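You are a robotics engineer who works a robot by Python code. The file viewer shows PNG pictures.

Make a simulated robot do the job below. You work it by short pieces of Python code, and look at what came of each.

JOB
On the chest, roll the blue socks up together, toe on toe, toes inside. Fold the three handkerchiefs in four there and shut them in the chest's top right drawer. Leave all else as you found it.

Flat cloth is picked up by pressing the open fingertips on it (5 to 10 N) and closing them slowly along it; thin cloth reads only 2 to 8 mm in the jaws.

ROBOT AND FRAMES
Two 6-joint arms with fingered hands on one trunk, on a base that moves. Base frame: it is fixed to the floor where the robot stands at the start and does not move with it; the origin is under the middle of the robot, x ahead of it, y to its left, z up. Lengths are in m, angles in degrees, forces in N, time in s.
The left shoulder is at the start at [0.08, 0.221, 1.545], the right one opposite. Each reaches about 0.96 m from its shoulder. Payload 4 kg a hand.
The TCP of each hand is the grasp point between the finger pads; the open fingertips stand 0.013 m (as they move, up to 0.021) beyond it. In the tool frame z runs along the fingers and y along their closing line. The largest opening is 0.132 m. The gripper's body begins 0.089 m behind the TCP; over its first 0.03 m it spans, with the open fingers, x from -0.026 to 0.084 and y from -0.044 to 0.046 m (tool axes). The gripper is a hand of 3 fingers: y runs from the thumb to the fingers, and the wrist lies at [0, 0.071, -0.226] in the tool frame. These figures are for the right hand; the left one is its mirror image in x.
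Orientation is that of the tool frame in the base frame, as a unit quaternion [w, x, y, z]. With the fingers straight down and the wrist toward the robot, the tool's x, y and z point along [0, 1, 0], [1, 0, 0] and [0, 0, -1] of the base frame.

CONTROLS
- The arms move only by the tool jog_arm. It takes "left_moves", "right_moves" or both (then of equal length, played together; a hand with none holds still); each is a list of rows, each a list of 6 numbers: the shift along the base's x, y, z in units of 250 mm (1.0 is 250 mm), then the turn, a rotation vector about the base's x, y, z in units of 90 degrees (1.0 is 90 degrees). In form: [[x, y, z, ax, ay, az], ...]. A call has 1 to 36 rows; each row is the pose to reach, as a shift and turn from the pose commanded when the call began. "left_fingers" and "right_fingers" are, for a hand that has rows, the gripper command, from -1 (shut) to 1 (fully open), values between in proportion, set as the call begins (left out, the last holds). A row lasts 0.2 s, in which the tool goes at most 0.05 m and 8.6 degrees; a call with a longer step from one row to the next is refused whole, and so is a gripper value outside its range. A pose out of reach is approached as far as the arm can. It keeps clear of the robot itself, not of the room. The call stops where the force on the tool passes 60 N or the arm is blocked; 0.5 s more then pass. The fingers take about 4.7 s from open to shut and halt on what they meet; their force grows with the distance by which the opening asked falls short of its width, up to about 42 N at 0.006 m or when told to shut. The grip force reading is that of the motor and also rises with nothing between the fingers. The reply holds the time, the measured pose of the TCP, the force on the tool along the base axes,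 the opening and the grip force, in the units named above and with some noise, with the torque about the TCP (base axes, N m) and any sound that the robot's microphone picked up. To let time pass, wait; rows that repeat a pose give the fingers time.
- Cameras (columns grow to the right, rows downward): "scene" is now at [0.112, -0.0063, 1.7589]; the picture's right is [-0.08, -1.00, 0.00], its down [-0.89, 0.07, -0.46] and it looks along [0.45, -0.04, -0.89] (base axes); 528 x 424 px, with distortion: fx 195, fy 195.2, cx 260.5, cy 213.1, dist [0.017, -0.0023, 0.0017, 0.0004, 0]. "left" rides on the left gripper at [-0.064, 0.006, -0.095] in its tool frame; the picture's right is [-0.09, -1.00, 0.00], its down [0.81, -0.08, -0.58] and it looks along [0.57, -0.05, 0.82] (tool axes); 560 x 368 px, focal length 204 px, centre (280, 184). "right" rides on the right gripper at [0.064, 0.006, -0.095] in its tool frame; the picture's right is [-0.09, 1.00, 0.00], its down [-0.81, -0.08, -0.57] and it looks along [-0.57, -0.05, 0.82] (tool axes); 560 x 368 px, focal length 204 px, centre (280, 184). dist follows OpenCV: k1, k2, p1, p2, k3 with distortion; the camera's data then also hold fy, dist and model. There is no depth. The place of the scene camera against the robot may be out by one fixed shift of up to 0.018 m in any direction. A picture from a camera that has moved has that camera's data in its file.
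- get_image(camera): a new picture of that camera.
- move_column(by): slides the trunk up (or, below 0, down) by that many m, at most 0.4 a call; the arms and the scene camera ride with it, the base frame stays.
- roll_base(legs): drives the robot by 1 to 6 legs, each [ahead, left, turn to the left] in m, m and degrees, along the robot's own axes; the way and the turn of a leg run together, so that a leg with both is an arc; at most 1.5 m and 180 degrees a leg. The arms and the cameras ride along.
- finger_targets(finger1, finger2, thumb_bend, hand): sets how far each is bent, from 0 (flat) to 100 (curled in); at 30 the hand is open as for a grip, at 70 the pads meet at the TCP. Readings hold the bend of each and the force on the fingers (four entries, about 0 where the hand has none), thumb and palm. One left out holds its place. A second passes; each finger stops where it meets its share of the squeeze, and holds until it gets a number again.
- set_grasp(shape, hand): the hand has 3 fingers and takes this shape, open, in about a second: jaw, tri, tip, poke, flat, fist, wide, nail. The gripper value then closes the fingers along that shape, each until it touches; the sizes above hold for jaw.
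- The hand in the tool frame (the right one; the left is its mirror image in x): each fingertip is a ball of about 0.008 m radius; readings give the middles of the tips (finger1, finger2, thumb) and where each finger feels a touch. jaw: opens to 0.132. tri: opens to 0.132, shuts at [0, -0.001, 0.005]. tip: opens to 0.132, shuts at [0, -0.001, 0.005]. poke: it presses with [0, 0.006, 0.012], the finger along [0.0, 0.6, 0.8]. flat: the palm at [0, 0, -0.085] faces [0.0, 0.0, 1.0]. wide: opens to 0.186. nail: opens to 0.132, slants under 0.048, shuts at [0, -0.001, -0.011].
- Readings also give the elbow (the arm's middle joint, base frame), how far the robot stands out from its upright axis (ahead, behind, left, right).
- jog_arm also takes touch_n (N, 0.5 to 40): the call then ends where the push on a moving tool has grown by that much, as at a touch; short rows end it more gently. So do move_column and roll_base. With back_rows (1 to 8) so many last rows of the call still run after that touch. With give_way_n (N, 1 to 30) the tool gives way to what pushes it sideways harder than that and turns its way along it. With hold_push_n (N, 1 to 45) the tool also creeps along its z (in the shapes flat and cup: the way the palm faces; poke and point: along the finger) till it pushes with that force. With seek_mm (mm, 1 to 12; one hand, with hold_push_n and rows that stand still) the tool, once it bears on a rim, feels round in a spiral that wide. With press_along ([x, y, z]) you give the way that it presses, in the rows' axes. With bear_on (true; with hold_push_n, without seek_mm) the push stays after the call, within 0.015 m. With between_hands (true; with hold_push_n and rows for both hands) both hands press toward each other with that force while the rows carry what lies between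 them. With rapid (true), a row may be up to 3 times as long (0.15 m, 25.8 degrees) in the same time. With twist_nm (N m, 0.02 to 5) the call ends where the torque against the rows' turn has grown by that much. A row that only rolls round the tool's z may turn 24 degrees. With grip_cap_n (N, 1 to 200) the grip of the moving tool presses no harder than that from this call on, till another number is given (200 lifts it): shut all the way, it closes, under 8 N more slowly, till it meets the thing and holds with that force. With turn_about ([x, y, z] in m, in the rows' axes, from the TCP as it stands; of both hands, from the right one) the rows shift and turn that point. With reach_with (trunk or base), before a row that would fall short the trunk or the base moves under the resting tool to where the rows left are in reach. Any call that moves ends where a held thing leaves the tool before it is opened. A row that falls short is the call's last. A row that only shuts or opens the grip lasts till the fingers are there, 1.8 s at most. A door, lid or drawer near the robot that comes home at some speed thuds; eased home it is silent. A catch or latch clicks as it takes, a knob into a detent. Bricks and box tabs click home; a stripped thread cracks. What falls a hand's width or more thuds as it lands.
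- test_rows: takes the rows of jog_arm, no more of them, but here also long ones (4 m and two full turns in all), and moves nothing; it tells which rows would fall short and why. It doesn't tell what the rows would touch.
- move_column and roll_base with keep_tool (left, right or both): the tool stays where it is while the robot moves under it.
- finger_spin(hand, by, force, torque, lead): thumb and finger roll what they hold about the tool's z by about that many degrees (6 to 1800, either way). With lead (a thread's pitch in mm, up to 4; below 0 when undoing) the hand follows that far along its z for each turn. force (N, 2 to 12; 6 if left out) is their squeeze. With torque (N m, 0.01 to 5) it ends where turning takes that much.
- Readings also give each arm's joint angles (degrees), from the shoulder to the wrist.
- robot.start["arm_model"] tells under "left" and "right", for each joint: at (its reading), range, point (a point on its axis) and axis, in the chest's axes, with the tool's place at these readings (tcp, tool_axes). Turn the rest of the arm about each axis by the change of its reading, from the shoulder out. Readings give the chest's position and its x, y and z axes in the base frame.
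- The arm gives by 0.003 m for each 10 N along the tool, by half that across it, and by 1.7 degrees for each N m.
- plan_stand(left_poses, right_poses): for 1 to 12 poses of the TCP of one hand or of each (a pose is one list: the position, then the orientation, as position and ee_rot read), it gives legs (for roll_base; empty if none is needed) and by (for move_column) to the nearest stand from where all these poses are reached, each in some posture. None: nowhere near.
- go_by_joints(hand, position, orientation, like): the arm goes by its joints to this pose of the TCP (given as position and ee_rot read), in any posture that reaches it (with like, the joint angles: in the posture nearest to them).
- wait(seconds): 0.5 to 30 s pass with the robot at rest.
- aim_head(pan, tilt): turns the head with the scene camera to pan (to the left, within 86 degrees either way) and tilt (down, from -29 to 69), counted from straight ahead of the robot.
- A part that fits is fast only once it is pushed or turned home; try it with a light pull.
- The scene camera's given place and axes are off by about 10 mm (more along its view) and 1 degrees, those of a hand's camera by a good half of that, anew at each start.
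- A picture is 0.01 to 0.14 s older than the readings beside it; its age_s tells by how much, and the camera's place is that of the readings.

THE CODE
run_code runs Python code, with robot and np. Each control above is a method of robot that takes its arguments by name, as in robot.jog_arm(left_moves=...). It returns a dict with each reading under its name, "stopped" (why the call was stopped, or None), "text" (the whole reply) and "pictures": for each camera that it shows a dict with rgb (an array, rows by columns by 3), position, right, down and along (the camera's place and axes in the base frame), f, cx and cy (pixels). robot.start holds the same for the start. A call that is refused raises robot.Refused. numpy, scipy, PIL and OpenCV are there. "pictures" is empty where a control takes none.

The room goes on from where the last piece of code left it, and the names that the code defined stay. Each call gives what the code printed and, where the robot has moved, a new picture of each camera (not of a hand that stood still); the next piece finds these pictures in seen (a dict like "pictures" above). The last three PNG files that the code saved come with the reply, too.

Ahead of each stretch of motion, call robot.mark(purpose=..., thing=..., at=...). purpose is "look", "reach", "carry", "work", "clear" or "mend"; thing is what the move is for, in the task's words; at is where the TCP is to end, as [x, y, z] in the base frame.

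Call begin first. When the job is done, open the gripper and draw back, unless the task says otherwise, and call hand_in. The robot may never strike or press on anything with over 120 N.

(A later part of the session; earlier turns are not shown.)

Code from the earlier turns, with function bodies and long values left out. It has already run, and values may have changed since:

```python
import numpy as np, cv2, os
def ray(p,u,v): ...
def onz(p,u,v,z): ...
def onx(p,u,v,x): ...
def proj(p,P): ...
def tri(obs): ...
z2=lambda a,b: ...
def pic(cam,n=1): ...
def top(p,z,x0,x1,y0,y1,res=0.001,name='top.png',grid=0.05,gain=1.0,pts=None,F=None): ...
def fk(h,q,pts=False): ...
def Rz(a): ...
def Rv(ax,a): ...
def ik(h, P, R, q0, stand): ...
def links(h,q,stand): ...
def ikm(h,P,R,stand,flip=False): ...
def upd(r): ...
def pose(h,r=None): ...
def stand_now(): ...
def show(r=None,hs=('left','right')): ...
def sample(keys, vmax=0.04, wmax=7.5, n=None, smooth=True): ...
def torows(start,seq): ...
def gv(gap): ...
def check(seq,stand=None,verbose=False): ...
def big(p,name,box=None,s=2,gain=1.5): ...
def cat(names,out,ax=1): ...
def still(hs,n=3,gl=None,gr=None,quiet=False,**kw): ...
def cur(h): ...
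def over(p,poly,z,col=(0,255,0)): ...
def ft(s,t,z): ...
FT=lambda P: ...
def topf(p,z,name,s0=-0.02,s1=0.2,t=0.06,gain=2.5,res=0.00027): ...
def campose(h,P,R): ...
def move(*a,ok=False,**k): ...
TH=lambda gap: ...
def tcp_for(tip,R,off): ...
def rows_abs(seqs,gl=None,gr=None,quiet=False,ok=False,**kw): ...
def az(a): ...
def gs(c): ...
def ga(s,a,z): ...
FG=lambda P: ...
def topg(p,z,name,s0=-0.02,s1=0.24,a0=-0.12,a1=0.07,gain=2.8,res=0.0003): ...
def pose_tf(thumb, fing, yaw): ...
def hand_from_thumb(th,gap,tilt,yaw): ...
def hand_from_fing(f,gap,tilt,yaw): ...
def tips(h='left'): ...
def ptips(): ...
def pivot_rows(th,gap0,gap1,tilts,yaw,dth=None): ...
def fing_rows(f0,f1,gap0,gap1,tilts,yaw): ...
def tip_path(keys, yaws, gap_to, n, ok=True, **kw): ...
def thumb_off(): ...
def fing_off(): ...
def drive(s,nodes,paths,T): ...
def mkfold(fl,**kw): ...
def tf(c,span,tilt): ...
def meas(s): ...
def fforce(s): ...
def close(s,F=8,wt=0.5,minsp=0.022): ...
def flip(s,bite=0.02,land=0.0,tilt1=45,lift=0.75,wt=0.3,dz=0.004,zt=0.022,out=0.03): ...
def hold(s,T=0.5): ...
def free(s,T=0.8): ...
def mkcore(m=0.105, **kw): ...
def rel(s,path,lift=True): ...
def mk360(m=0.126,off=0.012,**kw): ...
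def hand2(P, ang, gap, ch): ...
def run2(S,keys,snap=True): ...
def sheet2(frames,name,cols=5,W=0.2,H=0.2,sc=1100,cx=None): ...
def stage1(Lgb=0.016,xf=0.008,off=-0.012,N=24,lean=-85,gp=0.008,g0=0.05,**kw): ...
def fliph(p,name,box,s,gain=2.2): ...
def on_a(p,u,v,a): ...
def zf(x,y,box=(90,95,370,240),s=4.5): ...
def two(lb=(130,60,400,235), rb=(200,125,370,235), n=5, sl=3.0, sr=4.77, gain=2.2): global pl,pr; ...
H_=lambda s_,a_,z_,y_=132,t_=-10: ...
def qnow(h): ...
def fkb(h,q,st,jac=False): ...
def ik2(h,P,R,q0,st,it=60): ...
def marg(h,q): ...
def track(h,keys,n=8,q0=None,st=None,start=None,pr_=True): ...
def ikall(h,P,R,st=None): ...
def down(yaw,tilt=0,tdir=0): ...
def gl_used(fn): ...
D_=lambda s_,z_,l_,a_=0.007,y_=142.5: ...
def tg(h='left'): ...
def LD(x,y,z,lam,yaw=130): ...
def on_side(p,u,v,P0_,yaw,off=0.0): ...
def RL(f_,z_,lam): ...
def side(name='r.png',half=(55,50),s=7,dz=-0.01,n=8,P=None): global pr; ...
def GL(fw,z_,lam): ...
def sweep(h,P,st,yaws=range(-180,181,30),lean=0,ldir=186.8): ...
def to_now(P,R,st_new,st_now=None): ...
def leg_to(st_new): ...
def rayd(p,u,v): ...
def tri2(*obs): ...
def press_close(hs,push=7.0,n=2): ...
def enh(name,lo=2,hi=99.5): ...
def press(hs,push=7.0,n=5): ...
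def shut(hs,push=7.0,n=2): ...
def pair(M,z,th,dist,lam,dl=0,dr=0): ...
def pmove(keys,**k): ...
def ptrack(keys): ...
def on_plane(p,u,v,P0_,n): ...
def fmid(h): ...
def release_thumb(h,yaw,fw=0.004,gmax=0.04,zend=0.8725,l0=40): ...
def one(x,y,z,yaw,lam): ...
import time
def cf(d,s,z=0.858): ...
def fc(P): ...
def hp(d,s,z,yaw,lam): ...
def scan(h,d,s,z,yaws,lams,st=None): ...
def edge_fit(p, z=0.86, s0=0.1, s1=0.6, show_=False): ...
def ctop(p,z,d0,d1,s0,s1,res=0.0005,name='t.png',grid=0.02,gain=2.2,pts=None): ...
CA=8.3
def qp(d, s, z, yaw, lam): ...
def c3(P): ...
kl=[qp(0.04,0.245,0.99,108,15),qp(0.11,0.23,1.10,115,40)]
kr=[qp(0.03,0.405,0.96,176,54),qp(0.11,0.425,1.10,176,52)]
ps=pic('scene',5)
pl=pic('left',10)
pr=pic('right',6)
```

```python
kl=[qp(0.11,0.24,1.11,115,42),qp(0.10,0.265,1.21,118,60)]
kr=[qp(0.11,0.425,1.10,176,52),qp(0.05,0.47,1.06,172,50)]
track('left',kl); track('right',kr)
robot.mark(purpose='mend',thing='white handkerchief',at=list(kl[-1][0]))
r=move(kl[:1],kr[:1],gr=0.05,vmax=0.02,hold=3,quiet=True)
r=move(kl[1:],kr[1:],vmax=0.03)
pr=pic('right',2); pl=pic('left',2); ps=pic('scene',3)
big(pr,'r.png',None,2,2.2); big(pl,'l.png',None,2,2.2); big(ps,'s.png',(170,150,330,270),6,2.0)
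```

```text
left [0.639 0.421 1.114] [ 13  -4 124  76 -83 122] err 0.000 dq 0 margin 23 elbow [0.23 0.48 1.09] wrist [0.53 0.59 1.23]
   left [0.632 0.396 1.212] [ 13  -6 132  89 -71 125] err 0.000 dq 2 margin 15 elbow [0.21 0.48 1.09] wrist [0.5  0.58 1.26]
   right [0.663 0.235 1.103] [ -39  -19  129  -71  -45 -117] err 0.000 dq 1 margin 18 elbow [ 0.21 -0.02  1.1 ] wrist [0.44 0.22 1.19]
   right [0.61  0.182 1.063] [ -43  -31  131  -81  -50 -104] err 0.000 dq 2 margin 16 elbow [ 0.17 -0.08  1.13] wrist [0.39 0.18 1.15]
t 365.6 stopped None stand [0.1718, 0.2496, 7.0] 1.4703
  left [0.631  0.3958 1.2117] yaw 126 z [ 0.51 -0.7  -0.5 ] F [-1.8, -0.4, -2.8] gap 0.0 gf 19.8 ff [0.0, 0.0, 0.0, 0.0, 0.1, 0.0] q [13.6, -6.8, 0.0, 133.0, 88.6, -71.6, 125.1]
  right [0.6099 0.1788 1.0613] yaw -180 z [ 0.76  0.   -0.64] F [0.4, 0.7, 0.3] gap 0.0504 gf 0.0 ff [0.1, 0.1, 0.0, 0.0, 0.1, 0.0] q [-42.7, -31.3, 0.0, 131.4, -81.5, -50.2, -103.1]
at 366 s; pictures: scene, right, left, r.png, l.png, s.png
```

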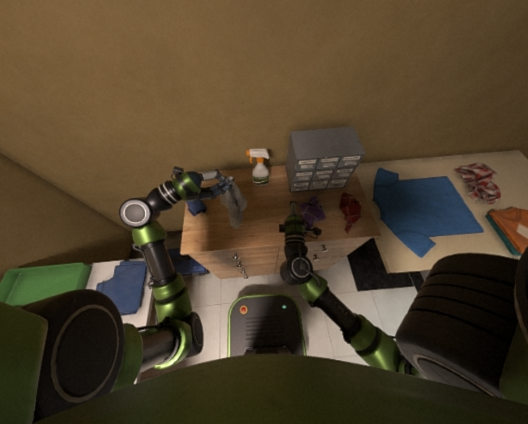

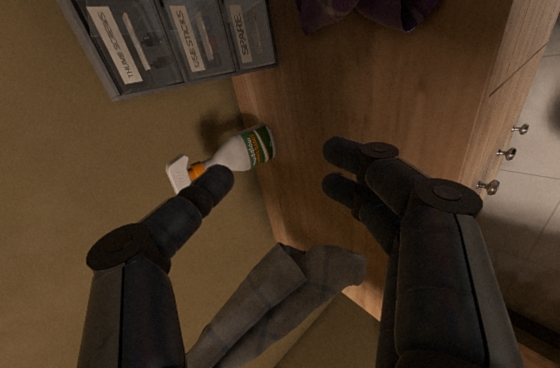

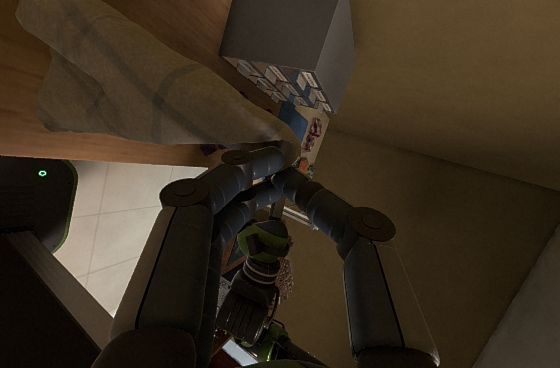

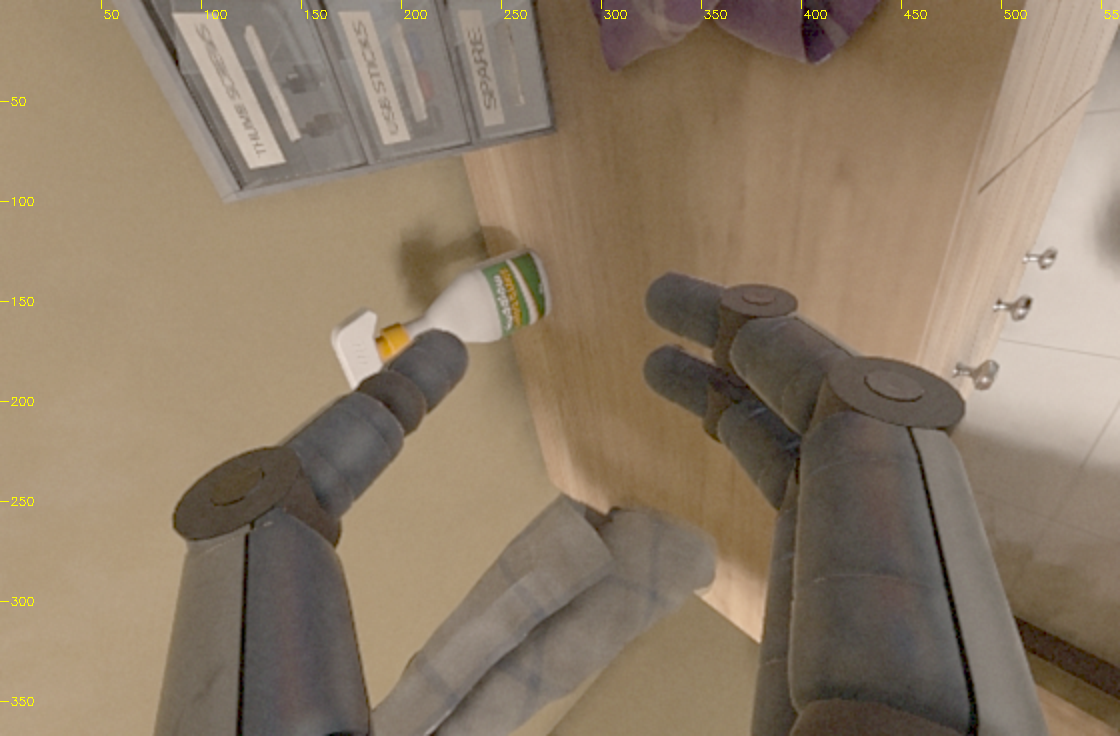

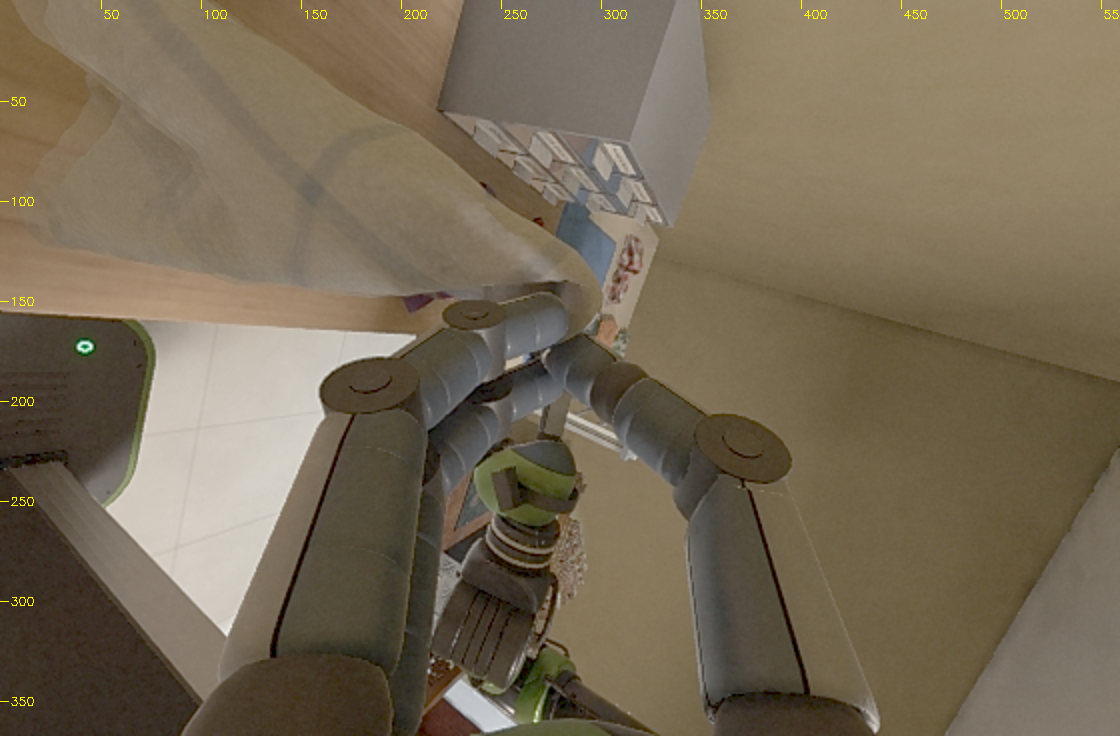

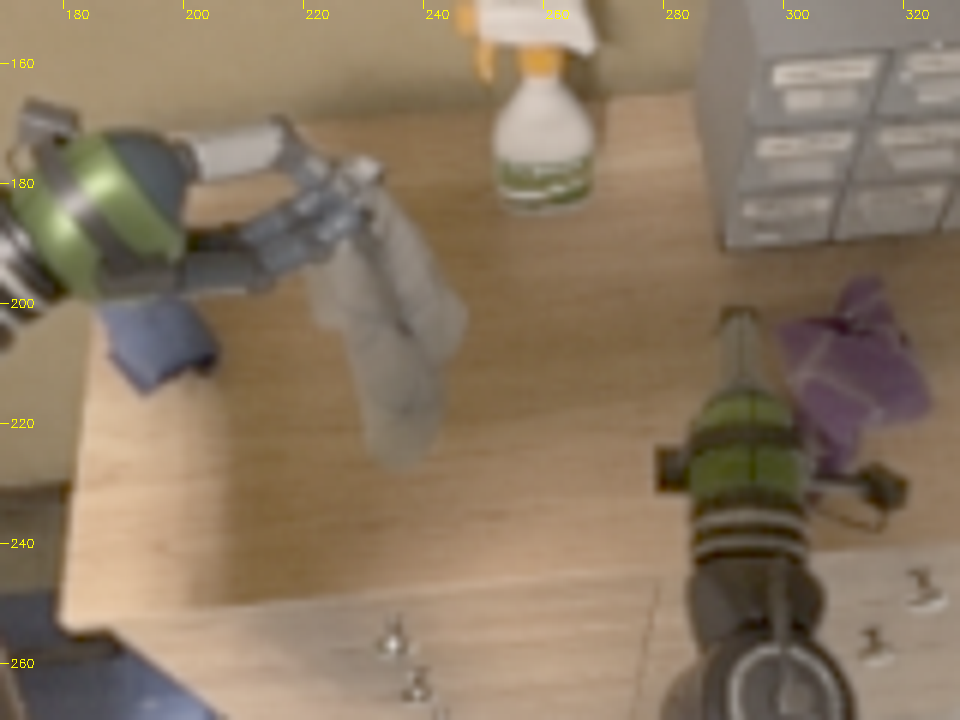

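```python
time.sleep(1.5)
pr=pic('right',4); pl=pic('left',3); ps=pic('scene',5)
fliph(pr,'r.png',(170,225,400,368),5,2.2); enh('r.png',10); big(pl,'l.png',(0,0,330,200),3.5,2.2); enh('l.png',5); big(ps,'s.png',(205,165,265,240),12,2.0)
print(c3(np.array(pr['position'])),c3(np.array(pl['position'])))
```

```text
[-0.0394  0.5238  1.1174] [0.113  0.1552 1.2549]
at 369 s; pictures: r.png, l.png, s.png
```

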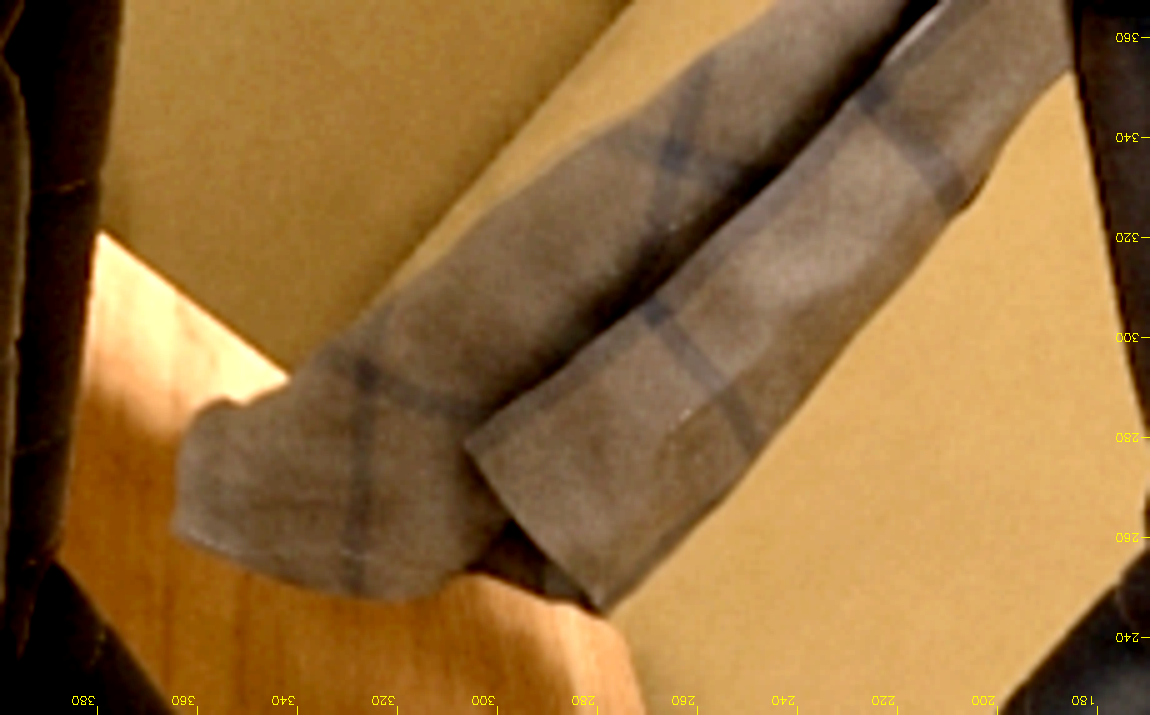

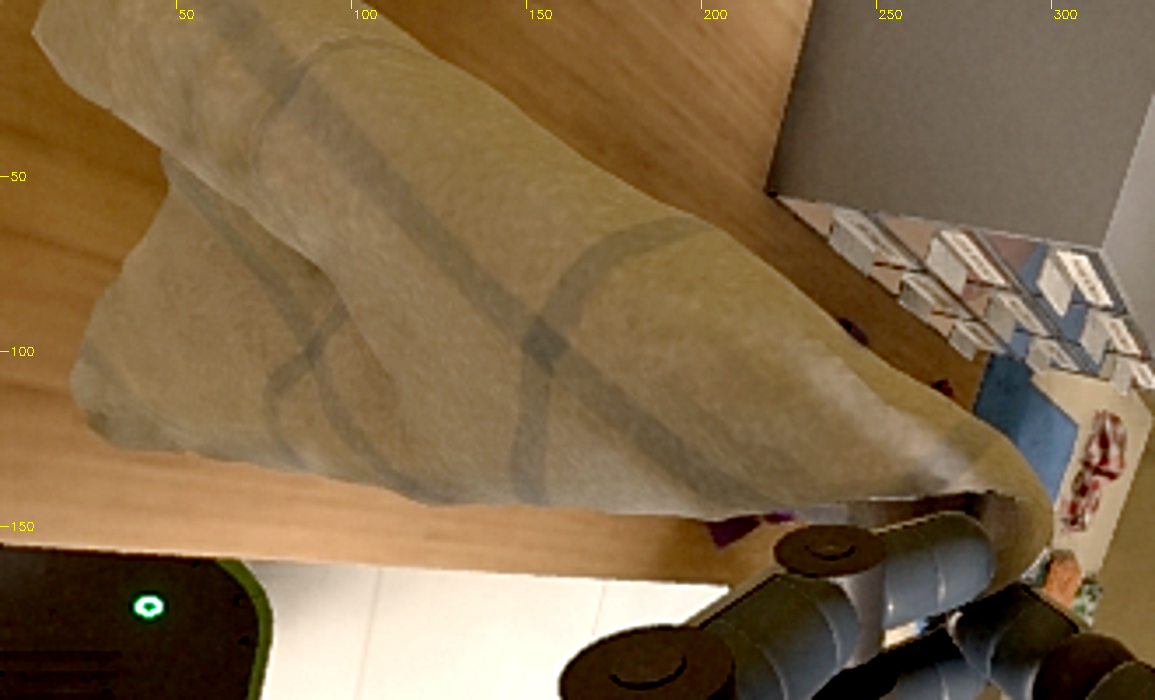

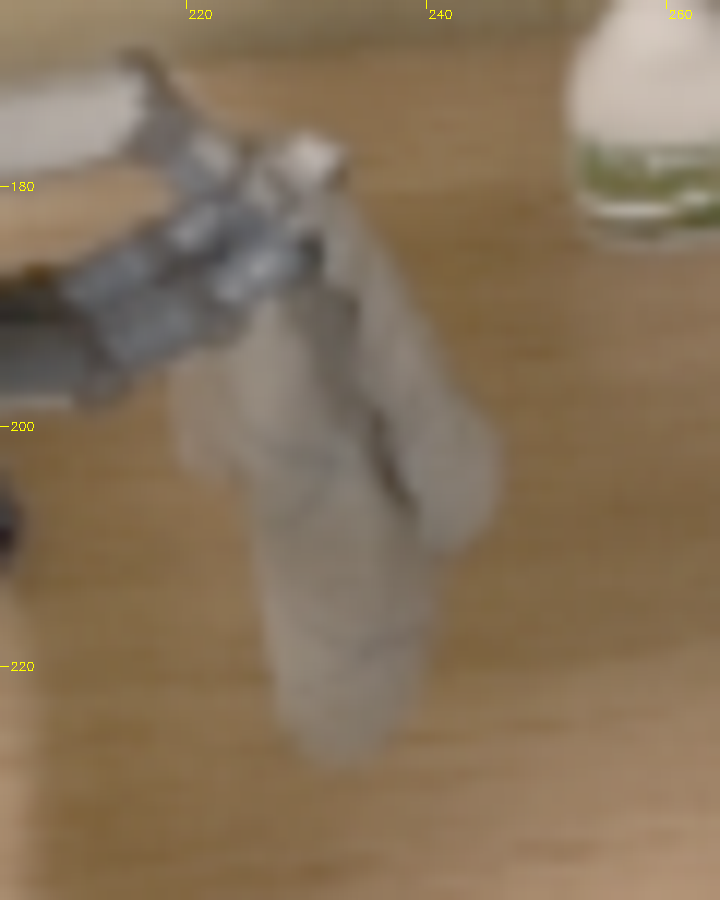

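```python
lp=pose('left')[0]; print('left tcp in scene',proj(ps,lp[None])[0],'right',proj(ps,pose('right')[0][None])[0],[proj(ps,t[None])[0].round(1) for t in tips('left')])
for nm,a,b in (('low',(363,270),(233,227.5)),('B',(306.6,279),(239,208)),('Bside',(279,246),(246,203))):
    for du,dv in ((0,0),(-4,-1)):
        X,e=tri2((pr,*a),(ps,b[0]+du,b[1]+dv)); print(nm,c3(X),e,'dist',np.linalg.norm(X-lp).round(3))
# B along the right ray, by stripe spacing
for dist in np.arange(0.20,0.34,0.02):
    d_=rayd(pr,306.6,279); d_/=np.linalg.norm(d_); X=np.array(pr['position'])+dist*d_
    print(round(dist,2),c3(X),np.linalg.norm(X-lp).round(3),proj(ps,X[None])[0].round(1),proj(pl,X[None])[0].round(1))
```

```text
left tcp in scene [219.3078 178.3022] right [286.0844 210.7638] [array([218.3, 177.1]), array([222.2, 182.3]), array([220.4, 177.5])]
low [0.058  0.267  0.9424] [0.0065, 0.0065] dist 0.272
low [0.0672 0.249  0.9309] [0.0045, 0.0045] dist 0.283
B [0.0931 0.3009 1.0227] [0.0018, 0.0018] dist 0.193
B [0.1027 0.285  1.016 ] [0.002, 0.002] dist 0.197
Bside [0.1211 0.3334 1.025 ] [0.0077, 0.0077] dist 0.202
Bside [0.133  0.3183 1.0176] [0.009, 0.009] dist 0.206
0.2 [0.0555 0.3619 1.0482] 0.197 [255.4 212.6] [195.6 166.1]
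0.22 [0.065  0.3457 1.0413] 0.193 [250.9 211.6] [183.8 156.6]
0.24 [0.0745 0.3296 1.0344] 0.191 [246.5 210.6] [170.6 145.9]
0.26 [0.084  0.3134 1.0275] 0.192 [242.2 209.7] [155.9 134. ]
0.28 [0.0935 0.2972 1.0206] 0.195 [238.  208.7] [139.4 120.7]
0.3 [0.103  0.281  1.0137] 0.199 [233.9 207.8] [120.6 105.5]
0.32 [0.1125 0.2648 1.0067] 0.206 [230.  206.9] [99.  88.1]
0.34 [0.122  0.2486 0.9998] 0.214 [226.1 206.1] [74.2 68. ]
at 369 s; pictures: none, as the robot has not moved
```

```python
kl=[qp(0.115,0.305,1.145,116,52),qp(0.10,0.265,1.04,112,45),qp(0.075,0.17,0.945,108,38),qp(0.06,0.085,0.905,105,35)]
kr=[qp(0.05,0.47,1.05,172,45),qp(0.05,0.45,1.02,172,32),qp(0.055,0.42,0.99,172,18),qp(0.06,0.37,0.97,172,5)]
track('left',kl); track('right',kr)
robot.mark(purpose='mend',thing='white handkerchief',at=list(kl[-1][0]))
r=move(kl,kr,vmax=0.03)
pr=pic('right',3); pl=pic('left',2); ps=pic('scene',3)
fliph(pr,'r.png',(130,130,430,368),3.5,2.2); big(pl,'l.png',None,2,2.2); ctop(pr,0.87,-0.04,0.22,0.04,0.44,0.0004,'t.png')
```

```text
left [0.653 0.358 1.148] [  4  -6 126  80 -69 121] err 0.000 dq 1 margin 15 elbow [0.22 0.48 1.09] wrist [0.53 0.54 1.23]
   left [0.632 0.395 1.044] [ 11  -8 114  81 -79 108] err 0.000 dq 2 margin 23 elbow [0.2  0.47 1.09] wrist [0.53 0.58 1.15]
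   left [0.594 0.485 0.949] [ 25  -6 101  78 -97  93] err 0.000 dq 2 margin 18 elbow [0.22 0.48 1.09] wrist [0.51 0.66 1.08]
   left [0.568 0.567 0.909] [  36    0   89   74 -109   84] err 0.000 dq 2 margin 6 elbow [0.25 0.5  1.1 ] wrist [0.49 0.74 1.05]
   right [0.611 0.182 1.054] [ -40  -29  132  -72  -50 -111] err 0.000 dq 2 margin 15 elbow [ 0.17 -0.07  1.13] wrist [0.4  0.18 1.16]
   right [0.609 0.202 1.024] [ -39  -23  131  -54  -57 -126] err 0.000 dq 3 margin 15 elbow [ 0.19 -0.04  1.11] wrist [0.43 0.2  1.18]
   right [0.611 0.232 0.995] [ -37  -14  126  -39  -68 -136] err 0.000 dq 2 margin 17 elbow [0.23 0.   1.1 ] wrist [0.47 0.23 1.19]
   right [0.609 0.283 0.975] [ -37   -3  116  -30  -79 -139] err 0.000 dq 2 margin 22 elbow [0.28 0.05 1.09] wrist [0.52 0.28 1.19]
t 373.1 stopped None stand [0.1717, 0.2496, 7.0] 1.4703
  left [0.5667 0.5674 0.9079] yaw 113 z [ 0.22 -0.53 -0.82] F [-0.7, -0.9, -1.4] gap 0.0 gf 20.0 ff [0.0, 0.0, 0.0, 0.1, 0.0, 0.0] q [36.9, -0.4, 0.0, 89.7, 73.8, -109.6, 83.8]
  right [0.6091 0.2826 0.975 ] yaw 180 z [ 0.09 -0.01 -1.  ] F [-0.2, -0.4, 0.4] gap 0.0504 gf 0.1 ff [0.0, 0.0, 0.1, 0.0, 0.1, 0.1] q [-38.0, -3.3, 0.0, 116.6, -30.9, -79.9, -139.0]
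at 373 s; pictures: scene, right, left, r.png, l.png, t.png
```

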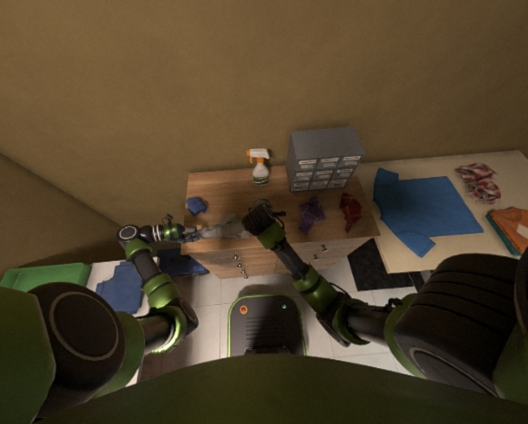

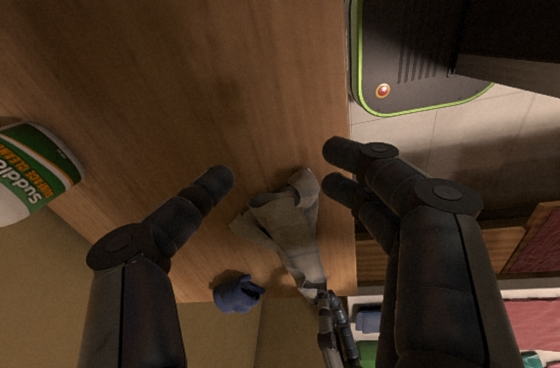

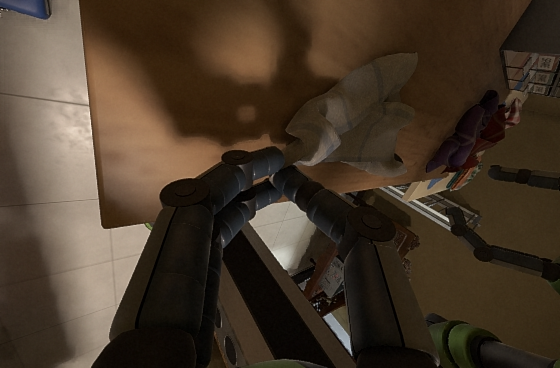

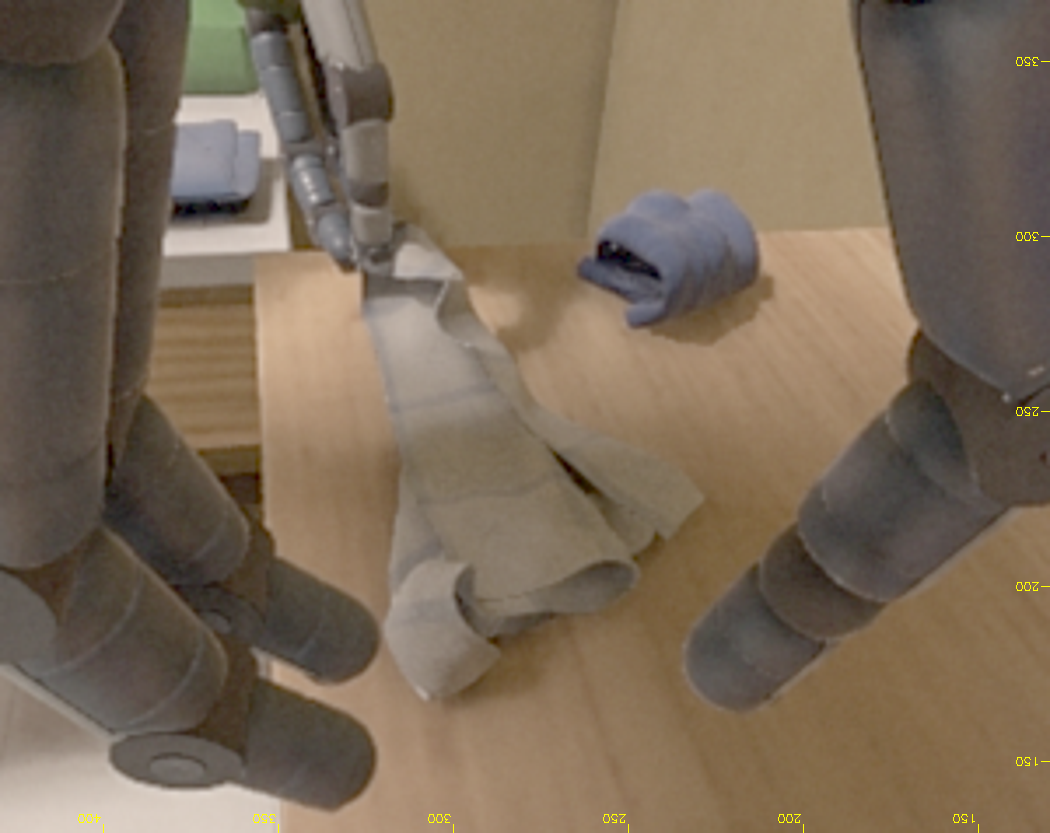

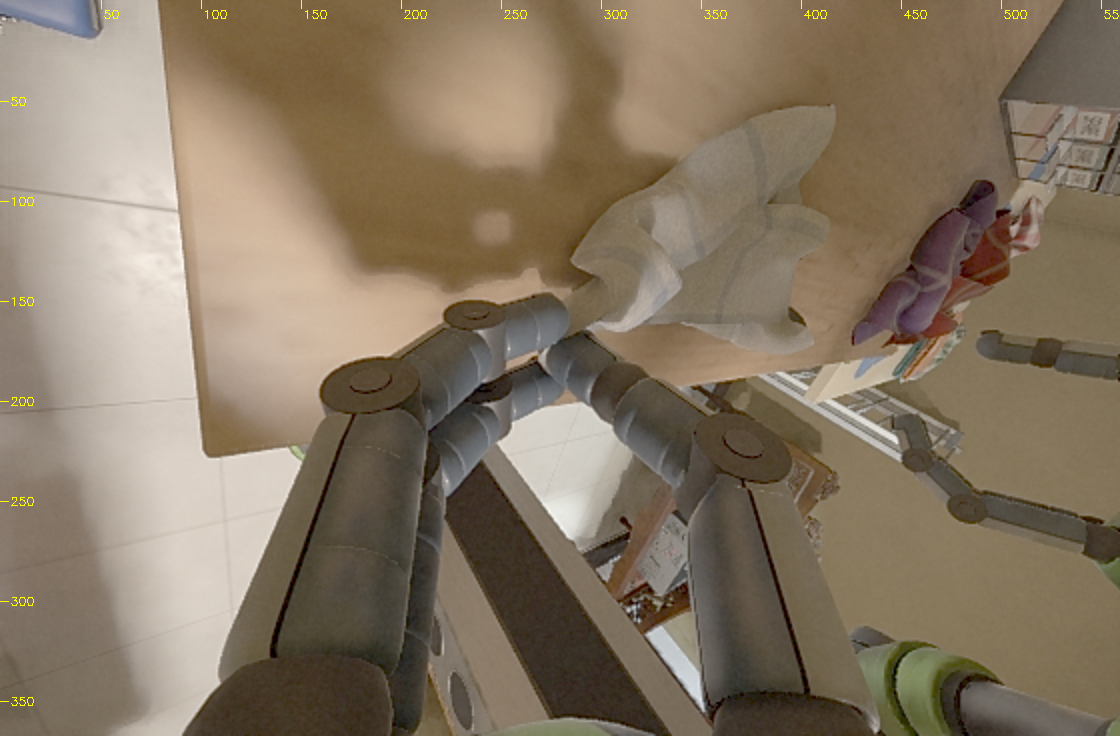

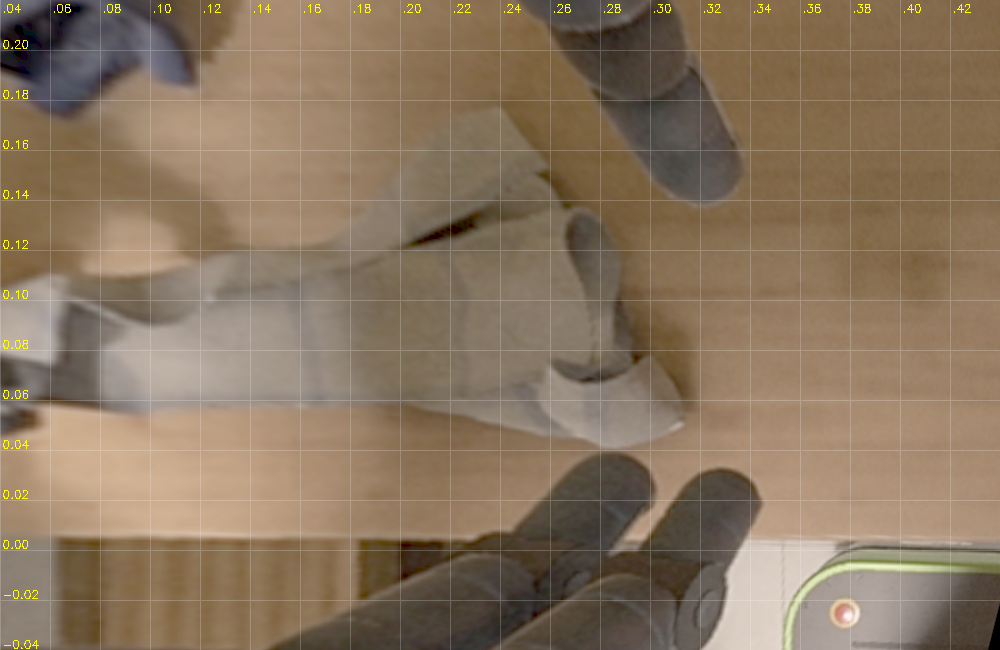

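```python
pr=pic('right',8); pl=pic('left',6)
fliph(pr,'r.png',(220,160,340,310),7,2.2); enh('r.png',3); big(pl,'l.png',(275,40,430,190),7,2.2); enh('l.png',3)
for nm,a,b in (('tipD',(228.6,226.6),(416.5,52.5)),('D',(239,214.3),(400,95)),('tubeB',(248,203),(414,112)),('Atip',(307,168),(406,170))):
    X,e=tri2((pr,*a),(pl,*b)); print(nm,c3(X),e)
```

```text
tipD [0.1724 0.239  0.8702] [0.0043, 0.0043]
D [0.1426 0.2592 0.8687] [0.0106, 0.0106]
tubeB [0.1261 0.2825 0.879 ] [0.0038, 0.0038]
Atip [0.0519 0.3255 0.8914] [0.002, 0.002]
at 373 s; pictures: r.png, l.png
```

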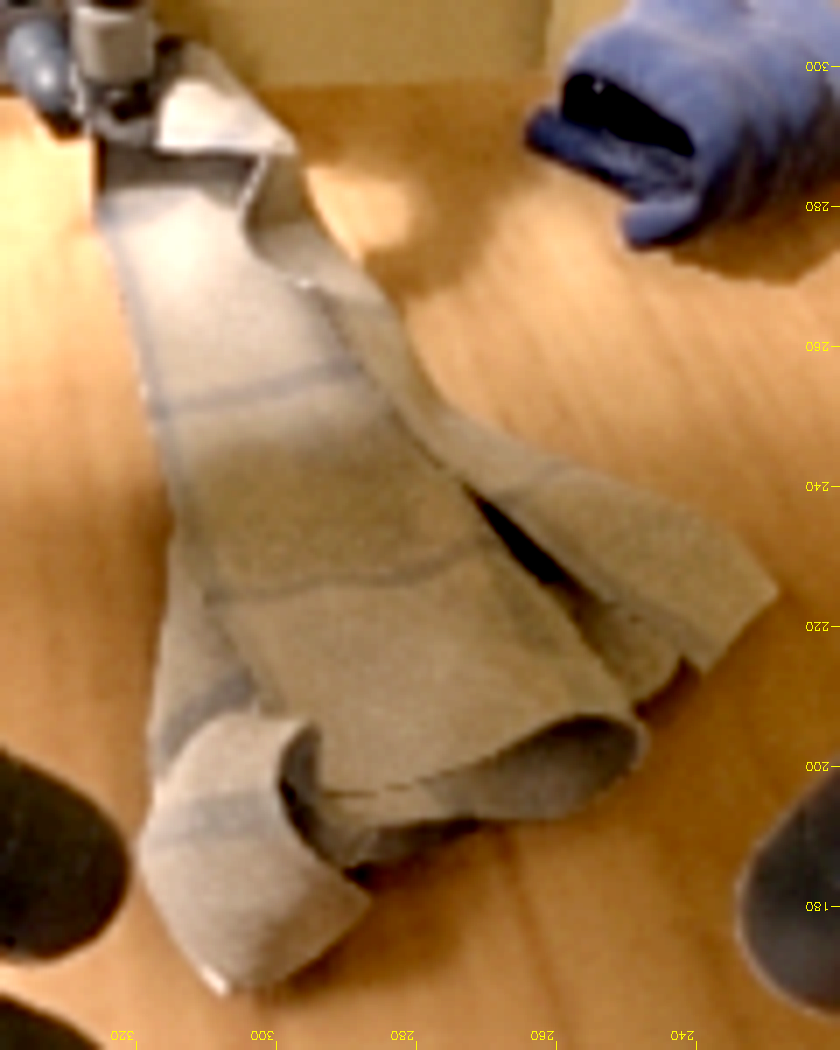

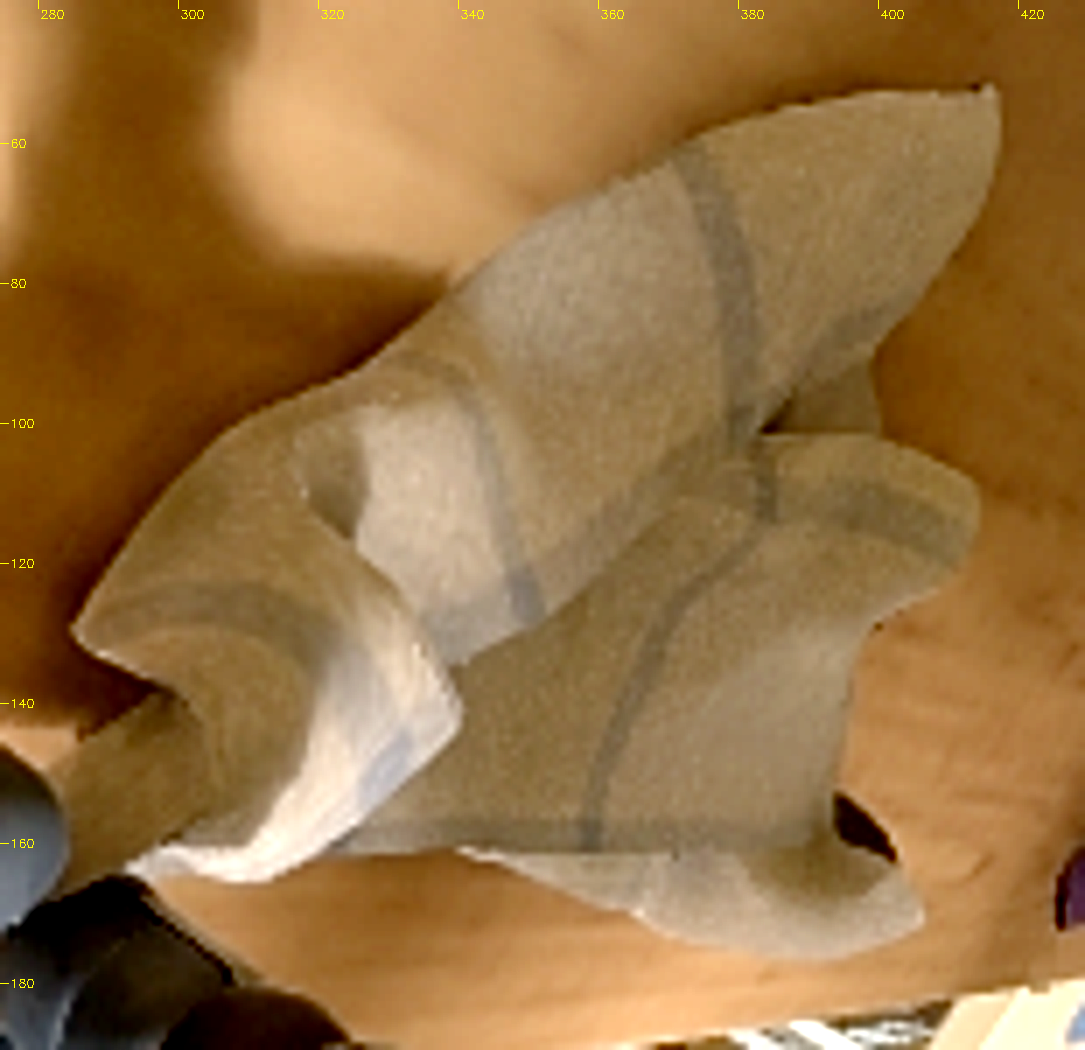

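```python
robot.mark(purpose='mend',thing='white handkerchief',at=list(cf(0.094,0.255,0.877)))
kr=[hp(0.09,0.28,0.93,178,0),hp(0.094,0.256,0.897,180,0),hp(0.094,0.255,0.878,180,0)]
track('right',kr)
r=move(None,kr,gr=0.026,vmax=0.022,quiet=True)
pr=pic('right',3); fliph(pr,'r0.png',(150,100,430,330),3.5,2.2)
print([c3(t) for t in tips('right')]); show(None,['right'])
```

```text
right [0.626 0.376 0.93 ] [ -42    8   96  -27  -75 -137] err 0.000 dq 3 margin 33 elbow [0.33 0.11 1.11] wrist [0.56 0.37 1.16]
   right [0.627 0.4   0.897] [ -44   11   88  -28  -69 -134] err 0.000 dq 1 margin 35 elbow [0.34 0.12 1.11] wrist [0.56 0.39 1.12]
   right [0.627 0.401 0.878] [ -44   11   85  -28  -67 -133] err 0.000 dq 0 margin 38 elbow [0.34 0.12 1.11] wrist [0.56 0.39 1.1 ]
[array([0.0741, 0.2662, 0.8737]), array([0.073 , 0.2419, 0.8727]), array([0.1167, 0.2533, 0.8741])]
t 375.6 stopped None stand [0.1717, 0.2496, 7.0] 1.4703
  right [0.6267 0.4022 0.8781] yaw -172 z [-0.   -0.01 -1.  ] F [-0.3, 0.0, 0.4] gap 0.0255 gf 0.1 ff [0.0, 0.0, 0.0, 0.0, 0.0, 0.0] q [-44.5, 10.9, 0.0, 84.7, -28.9, -67.3, -132.4]
at 376 s; pictures: scene, right, r0.png
```

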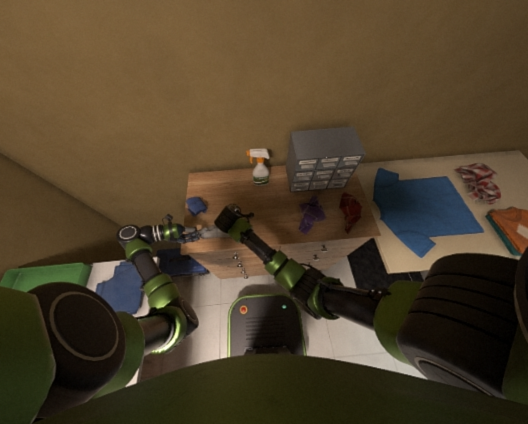

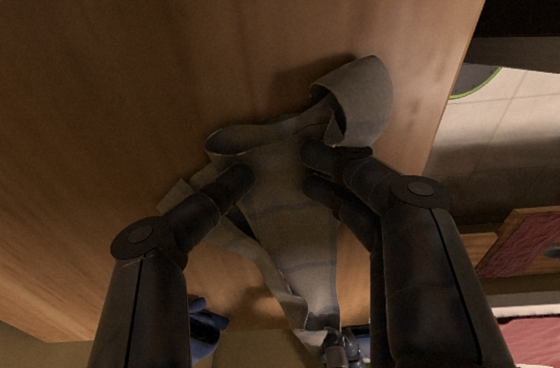

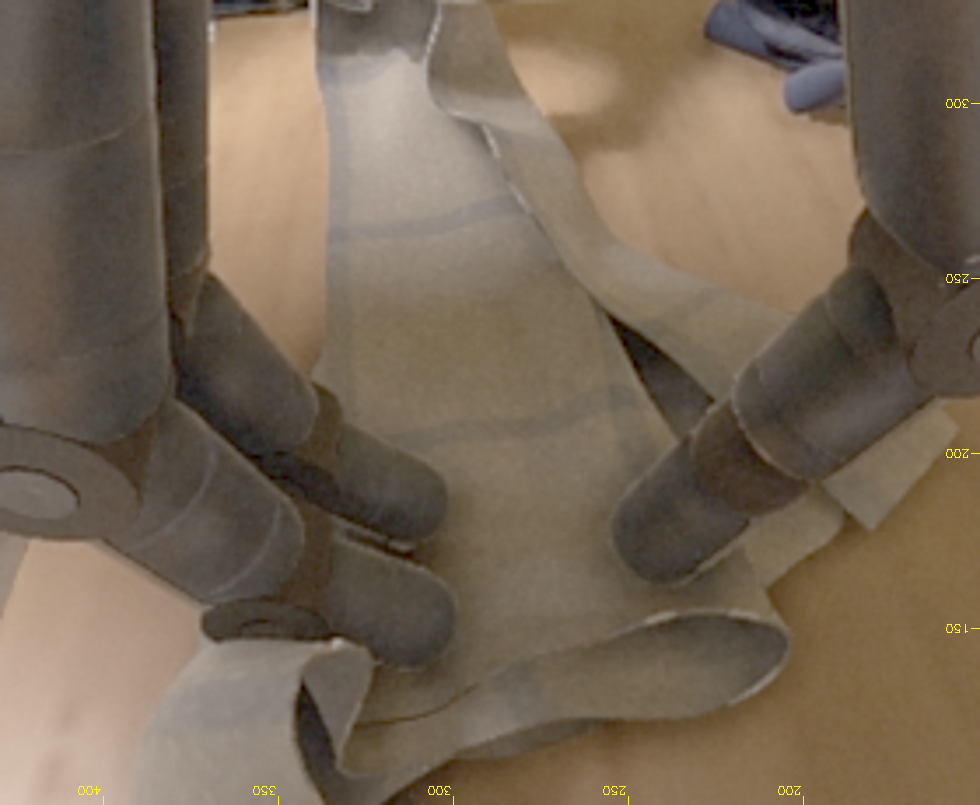

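```python
press(['right'],4.0,3)
r=shut(['right'],4.0,2)
P,R=cur('right')
r=move(None,[(P-0.02*az(CA)+np.array([0,0,0.04]),R)],vmax=0.015)
pr=pic('right',3); pl=pic('left',3); fliph(pr,'r.png',(130,60,430,330),3.5,2.2); big(pl,'l.png',(260,20,500,230),4.5,2.2)
```

```text
pressed {'right': (0.8761, 4.0)}
t 379.5 stopped None stand [0.1717, 0.2496, 7.0] 1.4703
  right [0.6265 0.4026 0.8746] yaw -172 z [-0.   -0.01 -1.  ] F [-1.2, 0.2, 4.0] gap 0.0022 gf 20.3 ff [0.1, 0.0, 0.1, 0.0, 0.0, 0.0] q [-44.5, 10.9, 0.0, 84.1, -29.0, -66.8, -132.0]
t 380.8 stopped None stand [0.1718, 0.2496, 7.0] 1.4703
  right [0.6067 0.399  0.9127] yaw -172 z [-0.   -0.01 -1.  ] F [-0.3, -0.4, -0.1] gap 0.0022 gf 19.8 ff [0.0, 0.0, 0.0, 0.1, 0.0, 0.0] q [-46.3, 8.7, 0.0, 93.2, -28.6, -73.7, -134.0]
at 381 s; pictures: scene, right, r.png, l.png
```

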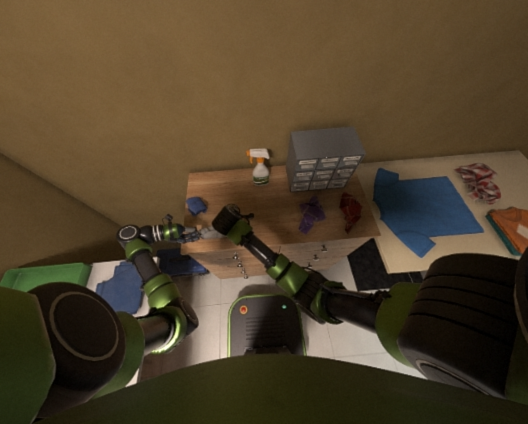

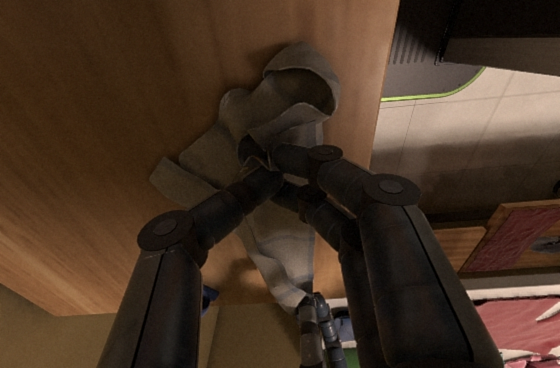

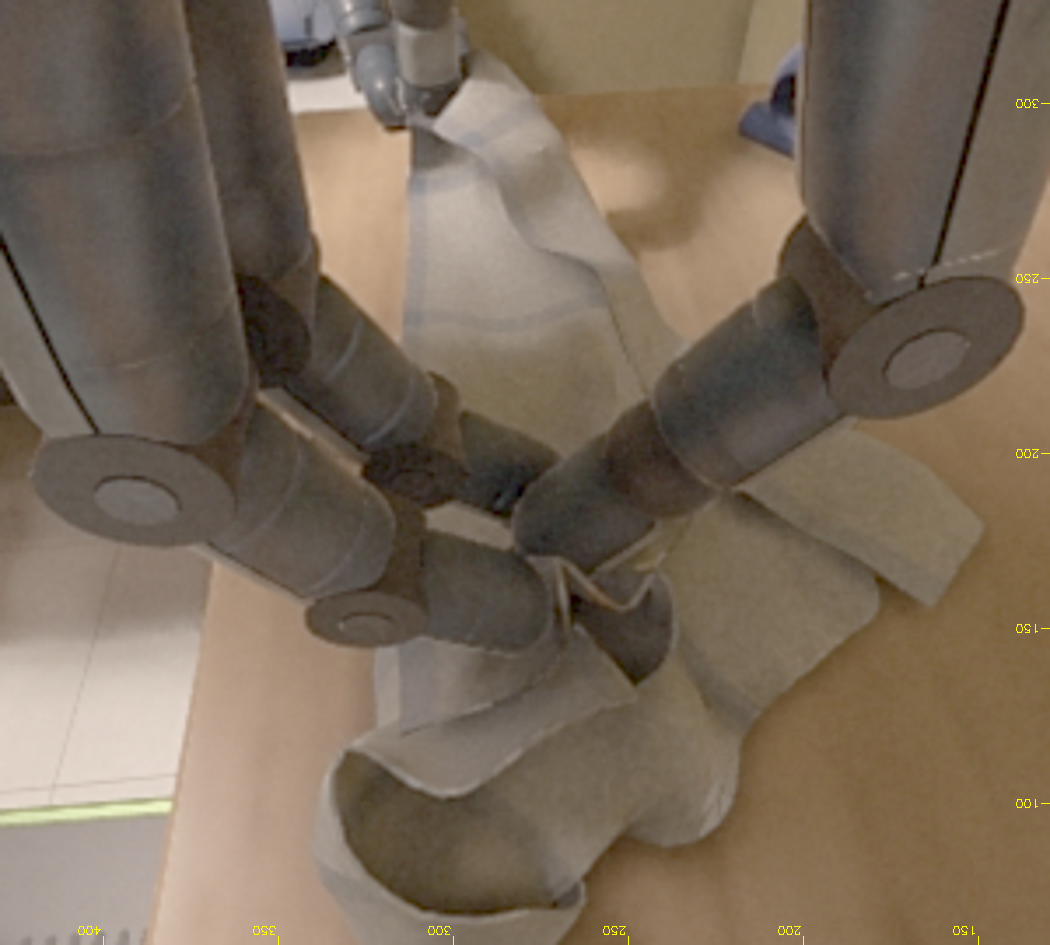

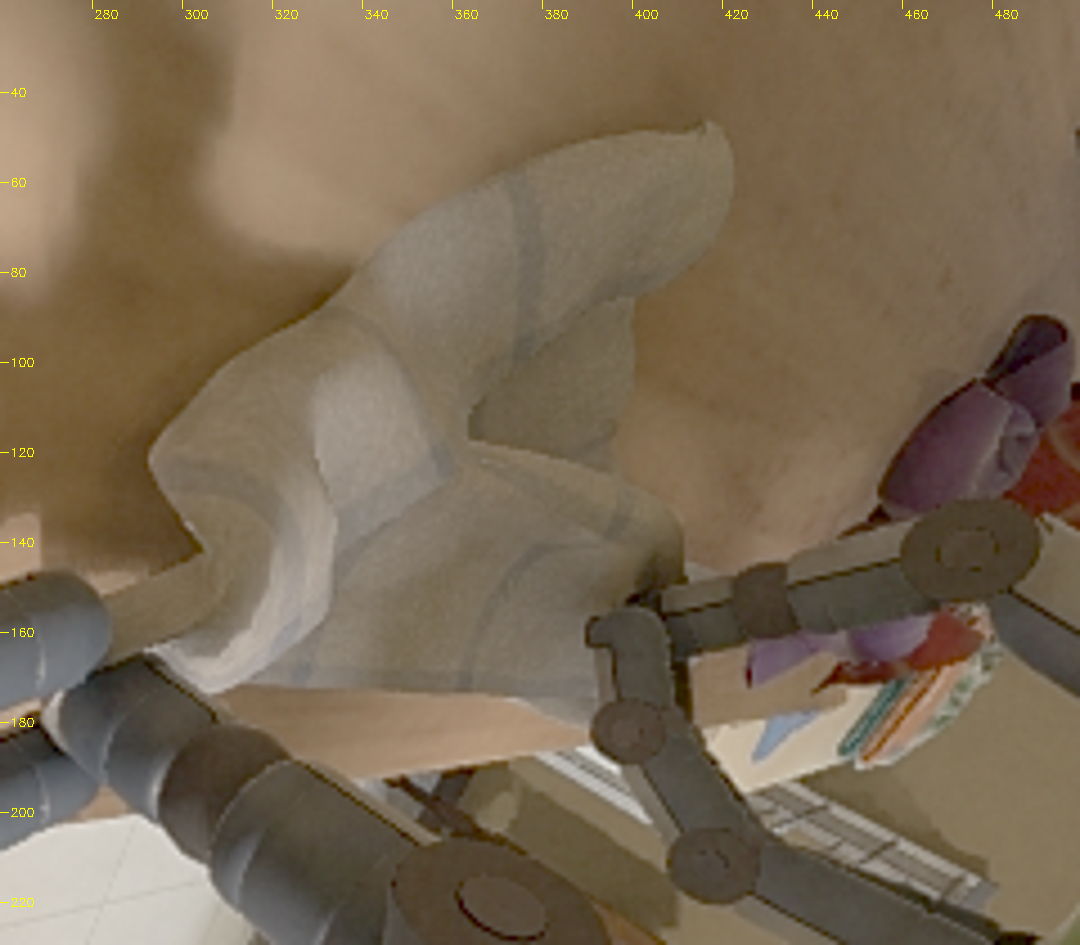

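```python
pr=pic('right',8); fliph(pr,'r.png',(210,40,350,200),7,2.2); enh('r.png',2)
```

```text
at 381 s; pictures: r.png
```

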